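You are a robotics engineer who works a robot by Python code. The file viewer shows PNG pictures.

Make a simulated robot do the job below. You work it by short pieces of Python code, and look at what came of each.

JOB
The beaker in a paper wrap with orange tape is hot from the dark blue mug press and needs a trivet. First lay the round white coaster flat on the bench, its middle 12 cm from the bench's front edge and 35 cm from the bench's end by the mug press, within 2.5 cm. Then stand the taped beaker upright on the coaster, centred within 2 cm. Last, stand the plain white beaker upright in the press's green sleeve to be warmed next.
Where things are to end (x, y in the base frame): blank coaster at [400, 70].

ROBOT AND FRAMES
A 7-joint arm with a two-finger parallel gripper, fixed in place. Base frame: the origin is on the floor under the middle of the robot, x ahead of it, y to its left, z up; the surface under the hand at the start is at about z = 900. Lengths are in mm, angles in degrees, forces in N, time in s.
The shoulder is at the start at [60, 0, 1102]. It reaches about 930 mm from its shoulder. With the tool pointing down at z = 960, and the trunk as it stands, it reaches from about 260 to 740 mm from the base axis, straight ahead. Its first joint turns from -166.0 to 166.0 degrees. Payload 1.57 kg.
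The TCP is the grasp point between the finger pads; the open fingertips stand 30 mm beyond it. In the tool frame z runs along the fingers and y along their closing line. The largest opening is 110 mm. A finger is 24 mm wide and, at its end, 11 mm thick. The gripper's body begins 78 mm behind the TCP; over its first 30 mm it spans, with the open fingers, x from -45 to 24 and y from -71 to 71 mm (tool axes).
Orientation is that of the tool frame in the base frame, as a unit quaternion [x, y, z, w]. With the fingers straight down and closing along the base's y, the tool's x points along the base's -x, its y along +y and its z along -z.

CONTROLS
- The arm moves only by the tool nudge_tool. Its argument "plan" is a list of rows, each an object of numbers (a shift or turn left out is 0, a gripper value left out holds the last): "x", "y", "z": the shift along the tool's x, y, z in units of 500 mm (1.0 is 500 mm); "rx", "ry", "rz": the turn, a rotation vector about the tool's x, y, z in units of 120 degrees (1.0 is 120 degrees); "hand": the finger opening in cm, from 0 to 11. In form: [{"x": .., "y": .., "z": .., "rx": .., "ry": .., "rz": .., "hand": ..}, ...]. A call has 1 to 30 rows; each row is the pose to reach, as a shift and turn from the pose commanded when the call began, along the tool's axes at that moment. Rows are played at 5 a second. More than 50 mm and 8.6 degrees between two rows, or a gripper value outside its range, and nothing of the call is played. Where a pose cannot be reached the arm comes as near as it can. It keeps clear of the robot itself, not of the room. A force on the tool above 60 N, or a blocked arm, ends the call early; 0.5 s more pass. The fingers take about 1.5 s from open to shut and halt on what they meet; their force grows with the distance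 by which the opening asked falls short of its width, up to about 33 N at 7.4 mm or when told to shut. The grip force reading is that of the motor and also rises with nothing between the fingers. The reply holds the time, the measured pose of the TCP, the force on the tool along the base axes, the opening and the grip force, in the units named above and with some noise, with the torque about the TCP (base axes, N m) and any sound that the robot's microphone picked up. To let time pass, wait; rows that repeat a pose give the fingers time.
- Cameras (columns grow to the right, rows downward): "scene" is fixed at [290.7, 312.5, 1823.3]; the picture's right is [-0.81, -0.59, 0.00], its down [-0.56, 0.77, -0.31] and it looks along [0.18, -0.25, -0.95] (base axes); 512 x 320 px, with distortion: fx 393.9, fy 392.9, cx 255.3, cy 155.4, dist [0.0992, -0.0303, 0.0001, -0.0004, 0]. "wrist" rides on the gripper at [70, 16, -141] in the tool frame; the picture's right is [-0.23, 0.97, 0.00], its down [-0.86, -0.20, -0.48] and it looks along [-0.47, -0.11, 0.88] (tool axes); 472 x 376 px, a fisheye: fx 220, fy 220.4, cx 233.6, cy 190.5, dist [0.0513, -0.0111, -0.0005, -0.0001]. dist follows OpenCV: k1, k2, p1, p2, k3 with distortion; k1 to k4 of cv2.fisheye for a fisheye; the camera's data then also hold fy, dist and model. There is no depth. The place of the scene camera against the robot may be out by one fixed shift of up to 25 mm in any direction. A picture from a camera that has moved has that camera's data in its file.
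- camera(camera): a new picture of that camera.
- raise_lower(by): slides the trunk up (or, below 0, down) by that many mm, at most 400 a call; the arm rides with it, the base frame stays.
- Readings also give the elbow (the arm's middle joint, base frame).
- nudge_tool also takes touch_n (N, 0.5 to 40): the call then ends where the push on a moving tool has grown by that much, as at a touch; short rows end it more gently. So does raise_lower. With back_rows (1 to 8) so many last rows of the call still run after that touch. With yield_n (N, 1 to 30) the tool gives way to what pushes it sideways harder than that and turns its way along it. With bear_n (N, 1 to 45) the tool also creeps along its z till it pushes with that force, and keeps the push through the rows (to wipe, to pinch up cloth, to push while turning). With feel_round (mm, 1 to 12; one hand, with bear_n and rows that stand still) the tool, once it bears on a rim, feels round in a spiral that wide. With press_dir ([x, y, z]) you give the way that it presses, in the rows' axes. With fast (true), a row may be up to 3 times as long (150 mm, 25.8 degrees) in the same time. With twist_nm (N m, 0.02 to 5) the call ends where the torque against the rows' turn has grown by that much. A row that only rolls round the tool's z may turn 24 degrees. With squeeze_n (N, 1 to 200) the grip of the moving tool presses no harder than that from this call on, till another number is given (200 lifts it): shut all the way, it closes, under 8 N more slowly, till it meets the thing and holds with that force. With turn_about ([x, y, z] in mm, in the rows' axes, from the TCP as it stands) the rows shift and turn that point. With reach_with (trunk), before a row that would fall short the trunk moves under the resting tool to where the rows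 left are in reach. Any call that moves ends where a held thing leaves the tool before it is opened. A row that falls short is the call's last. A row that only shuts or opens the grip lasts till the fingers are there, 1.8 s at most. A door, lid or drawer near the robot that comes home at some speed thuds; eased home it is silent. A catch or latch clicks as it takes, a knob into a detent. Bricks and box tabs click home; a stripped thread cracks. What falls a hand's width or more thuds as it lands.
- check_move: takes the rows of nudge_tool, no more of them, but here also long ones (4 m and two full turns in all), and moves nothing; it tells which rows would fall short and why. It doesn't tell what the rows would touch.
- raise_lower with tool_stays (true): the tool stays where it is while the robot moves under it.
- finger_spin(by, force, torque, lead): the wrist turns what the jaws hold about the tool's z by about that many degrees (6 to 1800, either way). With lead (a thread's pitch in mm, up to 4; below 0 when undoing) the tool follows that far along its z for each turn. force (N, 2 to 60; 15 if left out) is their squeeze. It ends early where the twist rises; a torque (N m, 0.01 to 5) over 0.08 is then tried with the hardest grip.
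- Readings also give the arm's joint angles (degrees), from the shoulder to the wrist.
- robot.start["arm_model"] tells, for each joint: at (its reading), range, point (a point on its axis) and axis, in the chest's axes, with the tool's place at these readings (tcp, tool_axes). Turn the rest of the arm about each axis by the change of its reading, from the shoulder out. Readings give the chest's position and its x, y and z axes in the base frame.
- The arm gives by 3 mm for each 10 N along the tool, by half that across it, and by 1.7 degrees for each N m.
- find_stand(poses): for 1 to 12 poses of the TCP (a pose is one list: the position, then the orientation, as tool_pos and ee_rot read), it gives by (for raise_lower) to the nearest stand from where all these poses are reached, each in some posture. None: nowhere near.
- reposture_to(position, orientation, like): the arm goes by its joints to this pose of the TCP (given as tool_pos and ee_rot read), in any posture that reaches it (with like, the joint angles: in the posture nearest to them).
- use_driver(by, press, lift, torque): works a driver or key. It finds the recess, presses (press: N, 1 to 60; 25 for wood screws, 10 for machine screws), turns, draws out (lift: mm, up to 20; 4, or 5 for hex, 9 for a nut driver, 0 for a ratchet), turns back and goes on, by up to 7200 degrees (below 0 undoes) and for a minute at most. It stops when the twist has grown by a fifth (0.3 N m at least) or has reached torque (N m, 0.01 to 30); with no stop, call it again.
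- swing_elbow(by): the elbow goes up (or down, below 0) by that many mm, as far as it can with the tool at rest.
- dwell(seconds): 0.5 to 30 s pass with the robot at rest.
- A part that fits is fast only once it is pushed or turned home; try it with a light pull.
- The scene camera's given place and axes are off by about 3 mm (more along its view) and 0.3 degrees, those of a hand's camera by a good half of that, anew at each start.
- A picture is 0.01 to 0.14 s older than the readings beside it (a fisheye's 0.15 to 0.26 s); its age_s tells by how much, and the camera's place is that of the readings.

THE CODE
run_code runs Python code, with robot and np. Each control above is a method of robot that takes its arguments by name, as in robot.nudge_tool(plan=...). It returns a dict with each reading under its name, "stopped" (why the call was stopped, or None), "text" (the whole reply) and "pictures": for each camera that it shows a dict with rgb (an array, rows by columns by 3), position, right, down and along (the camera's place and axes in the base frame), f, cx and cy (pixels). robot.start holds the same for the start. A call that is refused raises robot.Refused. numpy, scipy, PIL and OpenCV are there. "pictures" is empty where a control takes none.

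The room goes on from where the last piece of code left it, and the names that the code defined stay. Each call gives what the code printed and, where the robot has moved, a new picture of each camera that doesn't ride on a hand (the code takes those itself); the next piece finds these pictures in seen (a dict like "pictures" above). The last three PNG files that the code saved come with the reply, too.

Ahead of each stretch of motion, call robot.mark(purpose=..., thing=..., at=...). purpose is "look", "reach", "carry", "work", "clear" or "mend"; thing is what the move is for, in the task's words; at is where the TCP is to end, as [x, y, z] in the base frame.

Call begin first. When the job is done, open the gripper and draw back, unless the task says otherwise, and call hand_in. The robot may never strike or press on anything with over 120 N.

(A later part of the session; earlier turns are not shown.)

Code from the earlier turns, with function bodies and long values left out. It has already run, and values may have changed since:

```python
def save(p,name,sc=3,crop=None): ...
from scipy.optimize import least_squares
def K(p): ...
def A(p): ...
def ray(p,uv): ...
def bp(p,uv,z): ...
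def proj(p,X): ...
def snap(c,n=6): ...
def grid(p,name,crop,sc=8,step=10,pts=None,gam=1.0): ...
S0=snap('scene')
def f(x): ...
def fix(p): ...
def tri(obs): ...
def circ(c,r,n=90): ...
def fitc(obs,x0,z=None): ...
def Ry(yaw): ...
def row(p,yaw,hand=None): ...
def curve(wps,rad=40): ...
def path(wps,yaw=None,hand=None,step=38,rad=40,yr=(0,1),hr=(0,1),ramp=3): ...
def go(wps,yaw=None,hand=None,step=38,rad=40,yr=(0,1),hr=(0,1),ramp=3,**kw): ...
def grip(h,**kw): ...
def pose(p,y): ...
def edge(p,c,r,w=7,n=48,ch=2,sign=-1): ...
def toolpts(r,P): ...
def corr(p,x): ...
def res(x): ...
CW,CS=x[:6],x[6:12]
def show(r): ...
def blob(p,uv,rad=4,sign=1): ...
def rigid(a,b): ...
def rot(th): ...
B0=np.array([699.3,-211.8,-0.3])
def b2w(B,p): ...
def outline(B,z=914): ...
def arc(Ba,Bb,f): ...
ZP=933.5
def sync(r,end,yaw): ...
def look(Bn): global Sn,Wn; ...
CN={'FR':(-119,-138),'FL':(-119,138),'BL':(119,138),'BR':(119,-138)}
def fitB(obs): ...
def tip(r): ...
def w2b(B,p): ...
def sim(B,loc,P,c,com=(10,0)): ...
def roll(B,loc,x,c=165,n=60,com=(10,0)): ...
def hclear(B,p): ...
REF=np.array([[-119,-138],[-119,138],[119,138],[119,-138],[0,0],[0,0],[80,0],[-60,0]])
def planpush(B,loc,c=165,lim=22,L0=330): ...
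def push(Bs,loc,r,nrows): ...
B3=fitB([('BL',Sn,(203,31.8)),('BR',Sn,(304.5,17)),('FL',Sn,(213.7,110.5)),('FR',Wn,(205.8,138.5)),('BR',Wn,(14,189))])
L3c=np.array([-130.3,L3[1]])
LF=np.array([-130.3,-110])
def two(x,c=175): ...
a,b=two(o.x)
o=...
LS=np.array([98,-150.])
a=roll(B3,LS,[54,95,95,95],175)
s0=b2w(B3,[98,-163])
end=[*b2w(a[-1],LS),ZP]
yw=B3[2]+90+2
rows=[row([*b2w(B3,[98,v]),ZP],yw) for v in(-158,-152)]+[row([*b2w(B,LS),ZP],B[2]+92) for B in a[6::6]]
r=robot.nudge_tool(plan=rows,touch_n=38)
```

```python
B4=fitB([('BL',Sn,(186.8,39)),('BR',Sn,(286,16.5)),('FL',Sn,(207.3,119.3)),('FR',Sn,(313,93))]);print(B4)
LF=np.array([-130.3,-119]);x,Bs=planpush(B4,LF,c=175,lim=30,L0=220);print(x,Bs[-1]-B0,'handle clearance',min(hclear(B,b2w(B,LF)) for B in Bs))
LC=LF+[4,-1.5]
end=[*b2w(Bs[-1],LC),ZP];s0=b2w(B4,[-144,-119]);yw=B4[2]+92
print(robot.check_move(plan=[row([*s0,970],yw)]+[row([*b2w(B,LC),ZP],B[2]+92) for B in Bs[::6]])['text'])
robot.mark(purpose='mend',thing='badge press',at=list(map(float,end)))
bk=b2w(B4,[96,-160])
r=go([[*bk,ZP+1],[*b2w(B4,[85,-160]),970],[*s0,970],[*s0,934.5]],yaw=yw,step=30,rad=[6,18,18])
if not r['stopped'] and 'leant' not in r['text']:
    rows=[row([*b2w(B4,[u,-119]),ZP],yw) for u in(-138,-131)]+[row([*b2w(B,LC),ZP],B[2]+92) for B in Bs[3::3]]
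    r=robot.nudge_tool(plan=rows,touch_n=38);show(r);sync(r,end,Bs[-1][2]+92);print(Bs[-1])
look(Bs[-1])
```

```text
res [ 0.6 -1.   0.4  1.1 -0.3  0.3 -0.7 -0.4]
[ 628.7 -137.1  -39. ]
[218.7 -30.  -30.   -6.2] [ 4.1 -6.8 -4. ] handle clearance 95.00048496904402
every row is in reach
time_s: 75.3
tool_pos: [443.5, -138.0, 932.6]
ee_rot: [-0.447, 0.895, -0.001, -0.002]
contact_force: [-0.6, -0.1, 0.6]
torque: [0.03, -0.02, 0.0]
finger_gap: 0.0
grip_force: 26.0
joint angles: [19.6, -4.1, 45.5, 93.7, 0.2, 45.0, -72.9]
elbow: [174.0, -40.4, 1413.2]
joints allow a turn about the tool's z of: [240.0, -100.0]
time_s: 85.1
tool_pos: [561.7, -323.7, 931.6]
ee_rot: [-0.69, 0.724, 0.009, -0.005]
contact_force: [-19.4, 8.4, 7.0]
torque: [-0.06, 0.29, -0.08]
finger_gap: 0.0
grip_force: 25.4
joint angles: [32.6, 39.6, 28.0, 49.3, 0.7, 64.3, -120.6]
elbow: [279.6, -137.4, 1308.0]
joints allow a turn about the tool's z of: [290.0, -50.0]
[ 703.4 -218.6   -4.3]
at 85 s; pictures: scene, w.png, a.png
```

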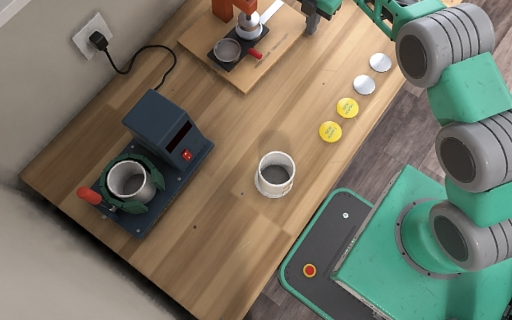

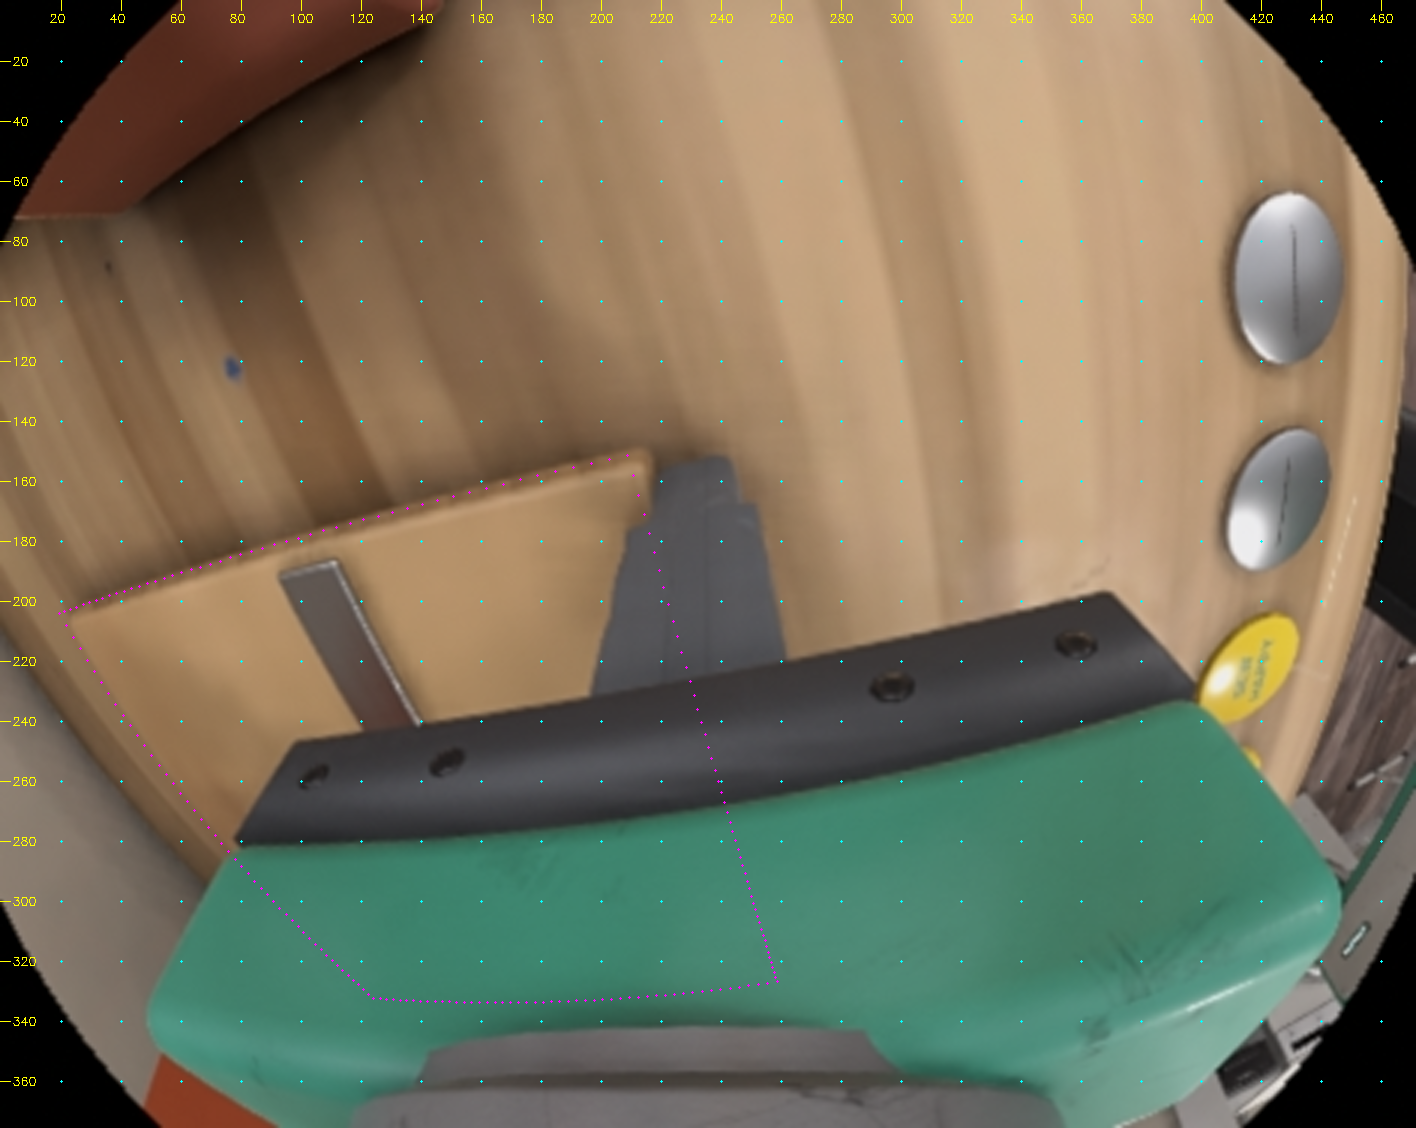

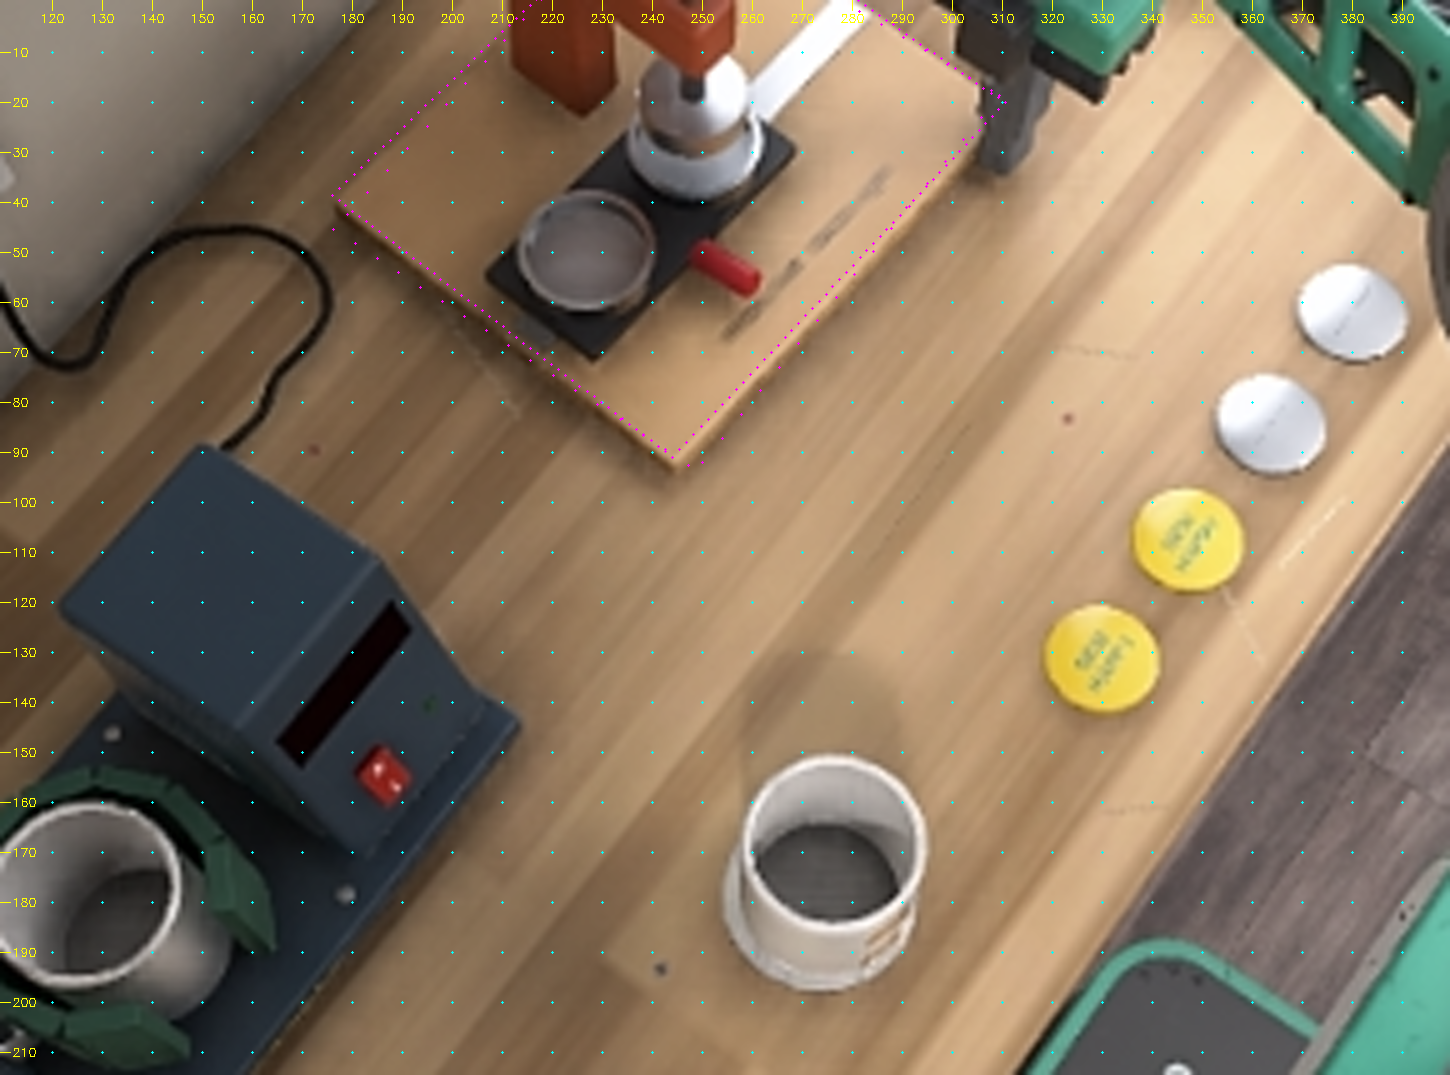

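```python
robot.mark(purpose='clear',thing='badge press',at=[410,-310,1070])
r=go([[540,-323,ZP+2],[430,-314,975],[410,-310,1070]],yaw=60,hand=11,step=32,rad=[15,60],yr=(.3,1),hr=(.35,.95))
Sf=corr(fix(snap('scene',8)),CS);Wf=corr(snap('wrist'),CW)
print('badge press off by',fitB([('BL',Sf,(176.3,39.3)),('FL',Sf,(244.5,92.3)),('FR',Wn,(214,153)),('BR',Wn,(23,206))])-B0)
e=edge(Sf,[401,71,904],47,w=4)[5:24];print('coaster',fitc([(Sf,e)],[400,70,904,47],z=904)[0])
e=edge(Sf,[401,71,999],40,w=4);print('taped rim',fitc([(Sf,e)],[400,70,999,40],z=999)[0])
e=edge(Sf,[640,277,1017],40,w=4);print('plain rim',fitc([(Sf,e)],[640,277,1017,40],z=1017)[0])
save(Sf,'s.png',3);save(Wf,'w.png',2.5)
save(np.hstack([S0['rgb'][80:240,70:225],Sf['rgb'][80:240,70:225]]),'cmp.png',5)
```

```text
time_s: 87.8
tool_pos: [411.8, -308.9, 1068.8]
ee_rot: [-0.503, 0.865, 0.001, 0.001]
contact_force: [0.3, -0.3, 0.4]
torque: [0.02, 0.0, 0.03]
finger_gap: 109.4
grip_force: 0.1
joint angles: [41.4, -0.7, 33.7, 80.6, -0.6, 66.4, -101.2]
elbow: [145.9, -77.3, 1426.8]
joints allow a turn about the tool's z of: [270.0, -70.0]
res [ 1.  -1.1 -0.3 -0.5  0.5 -0.5 -1.2  2. ]
badge press off by [ 0.7 -4.1 -4.2]
coaster [401.5  72.7 -88.1  45.8]
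taped rim [398.9  71.2 999.   40.1]
plain rim [ 640.   277.8 1016.4   40.1]
at 88 s; pictures: scene, s.png, w.png, cmp.png
```

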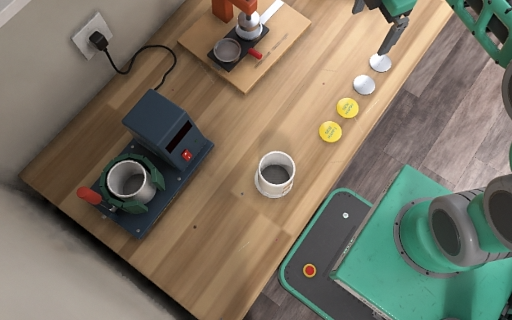

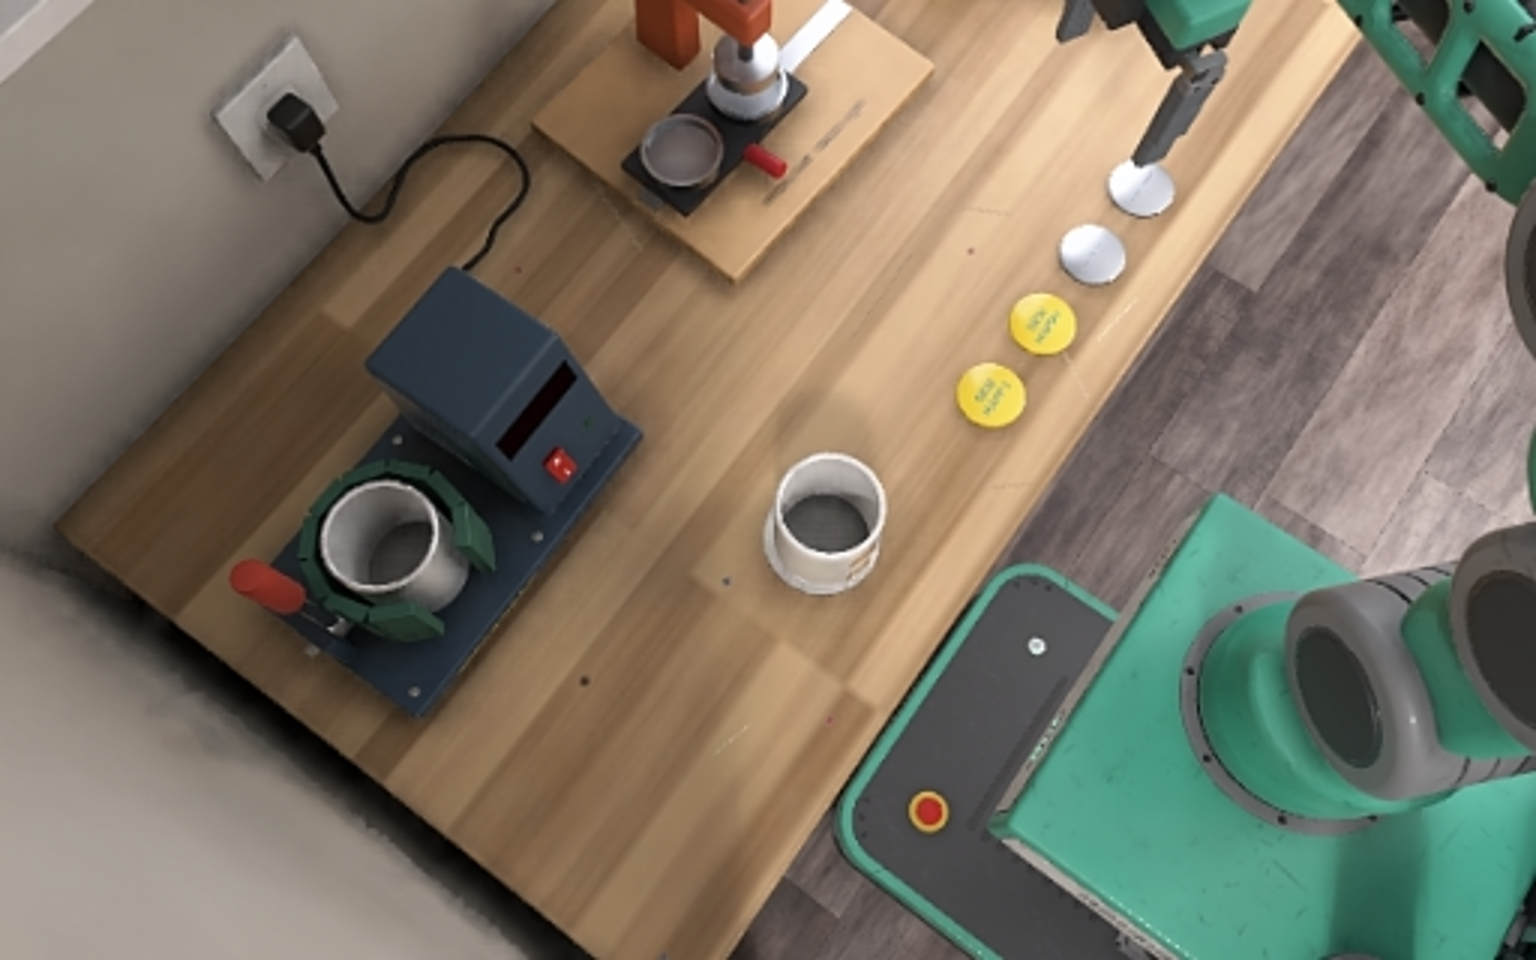

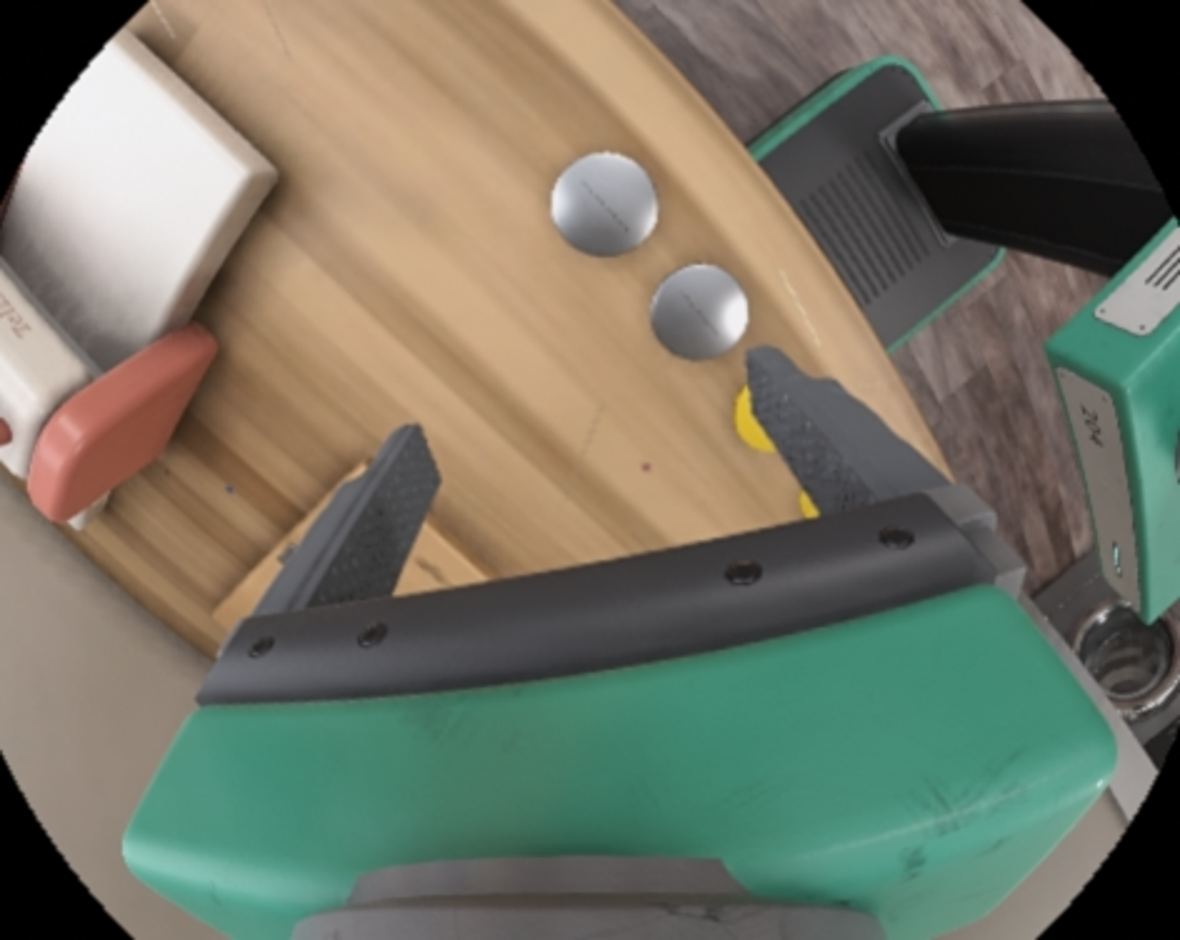

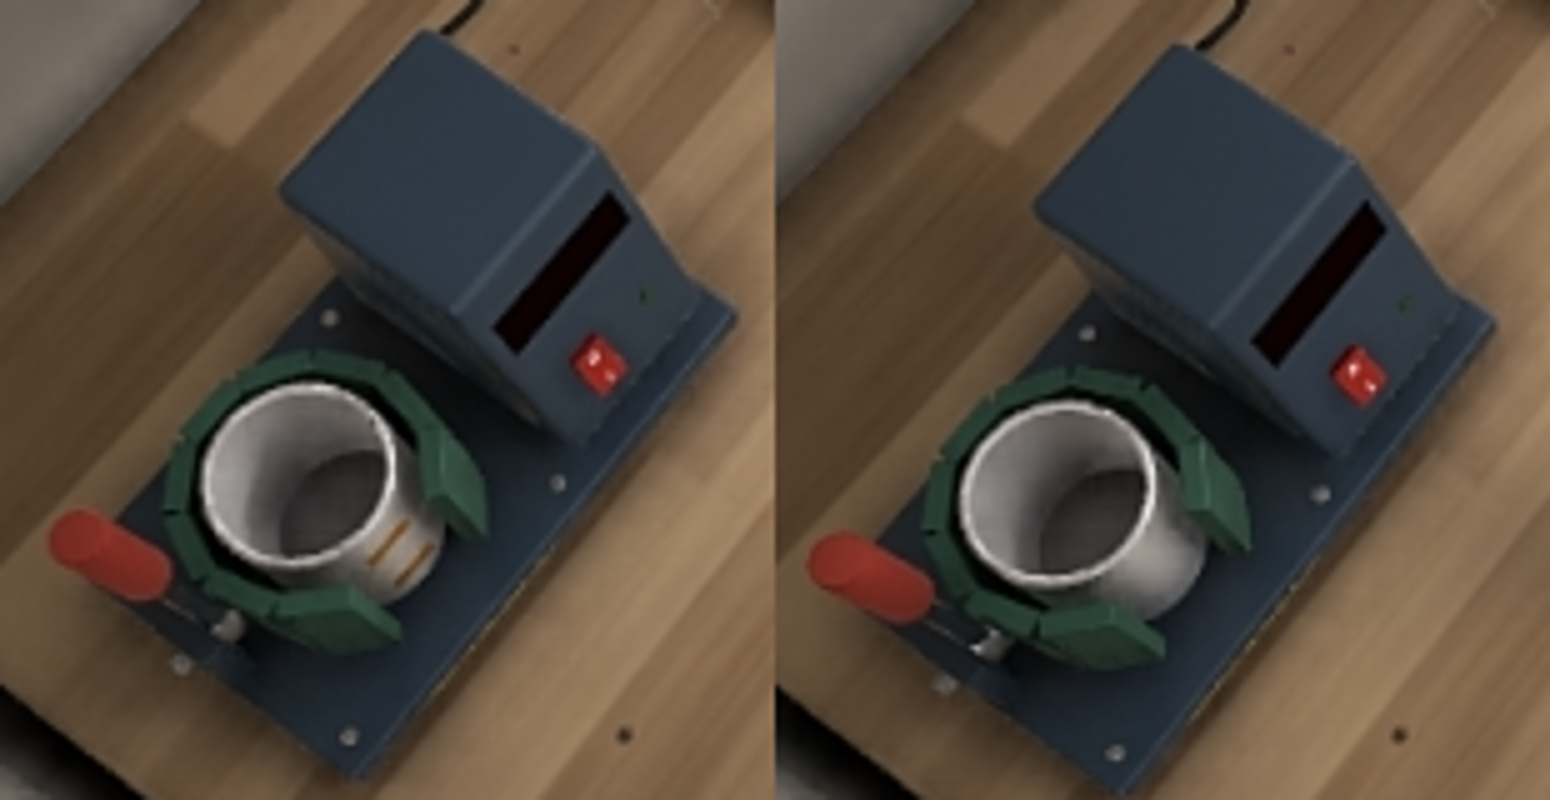

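Request:
hand_in()

```text
Handed in.
```

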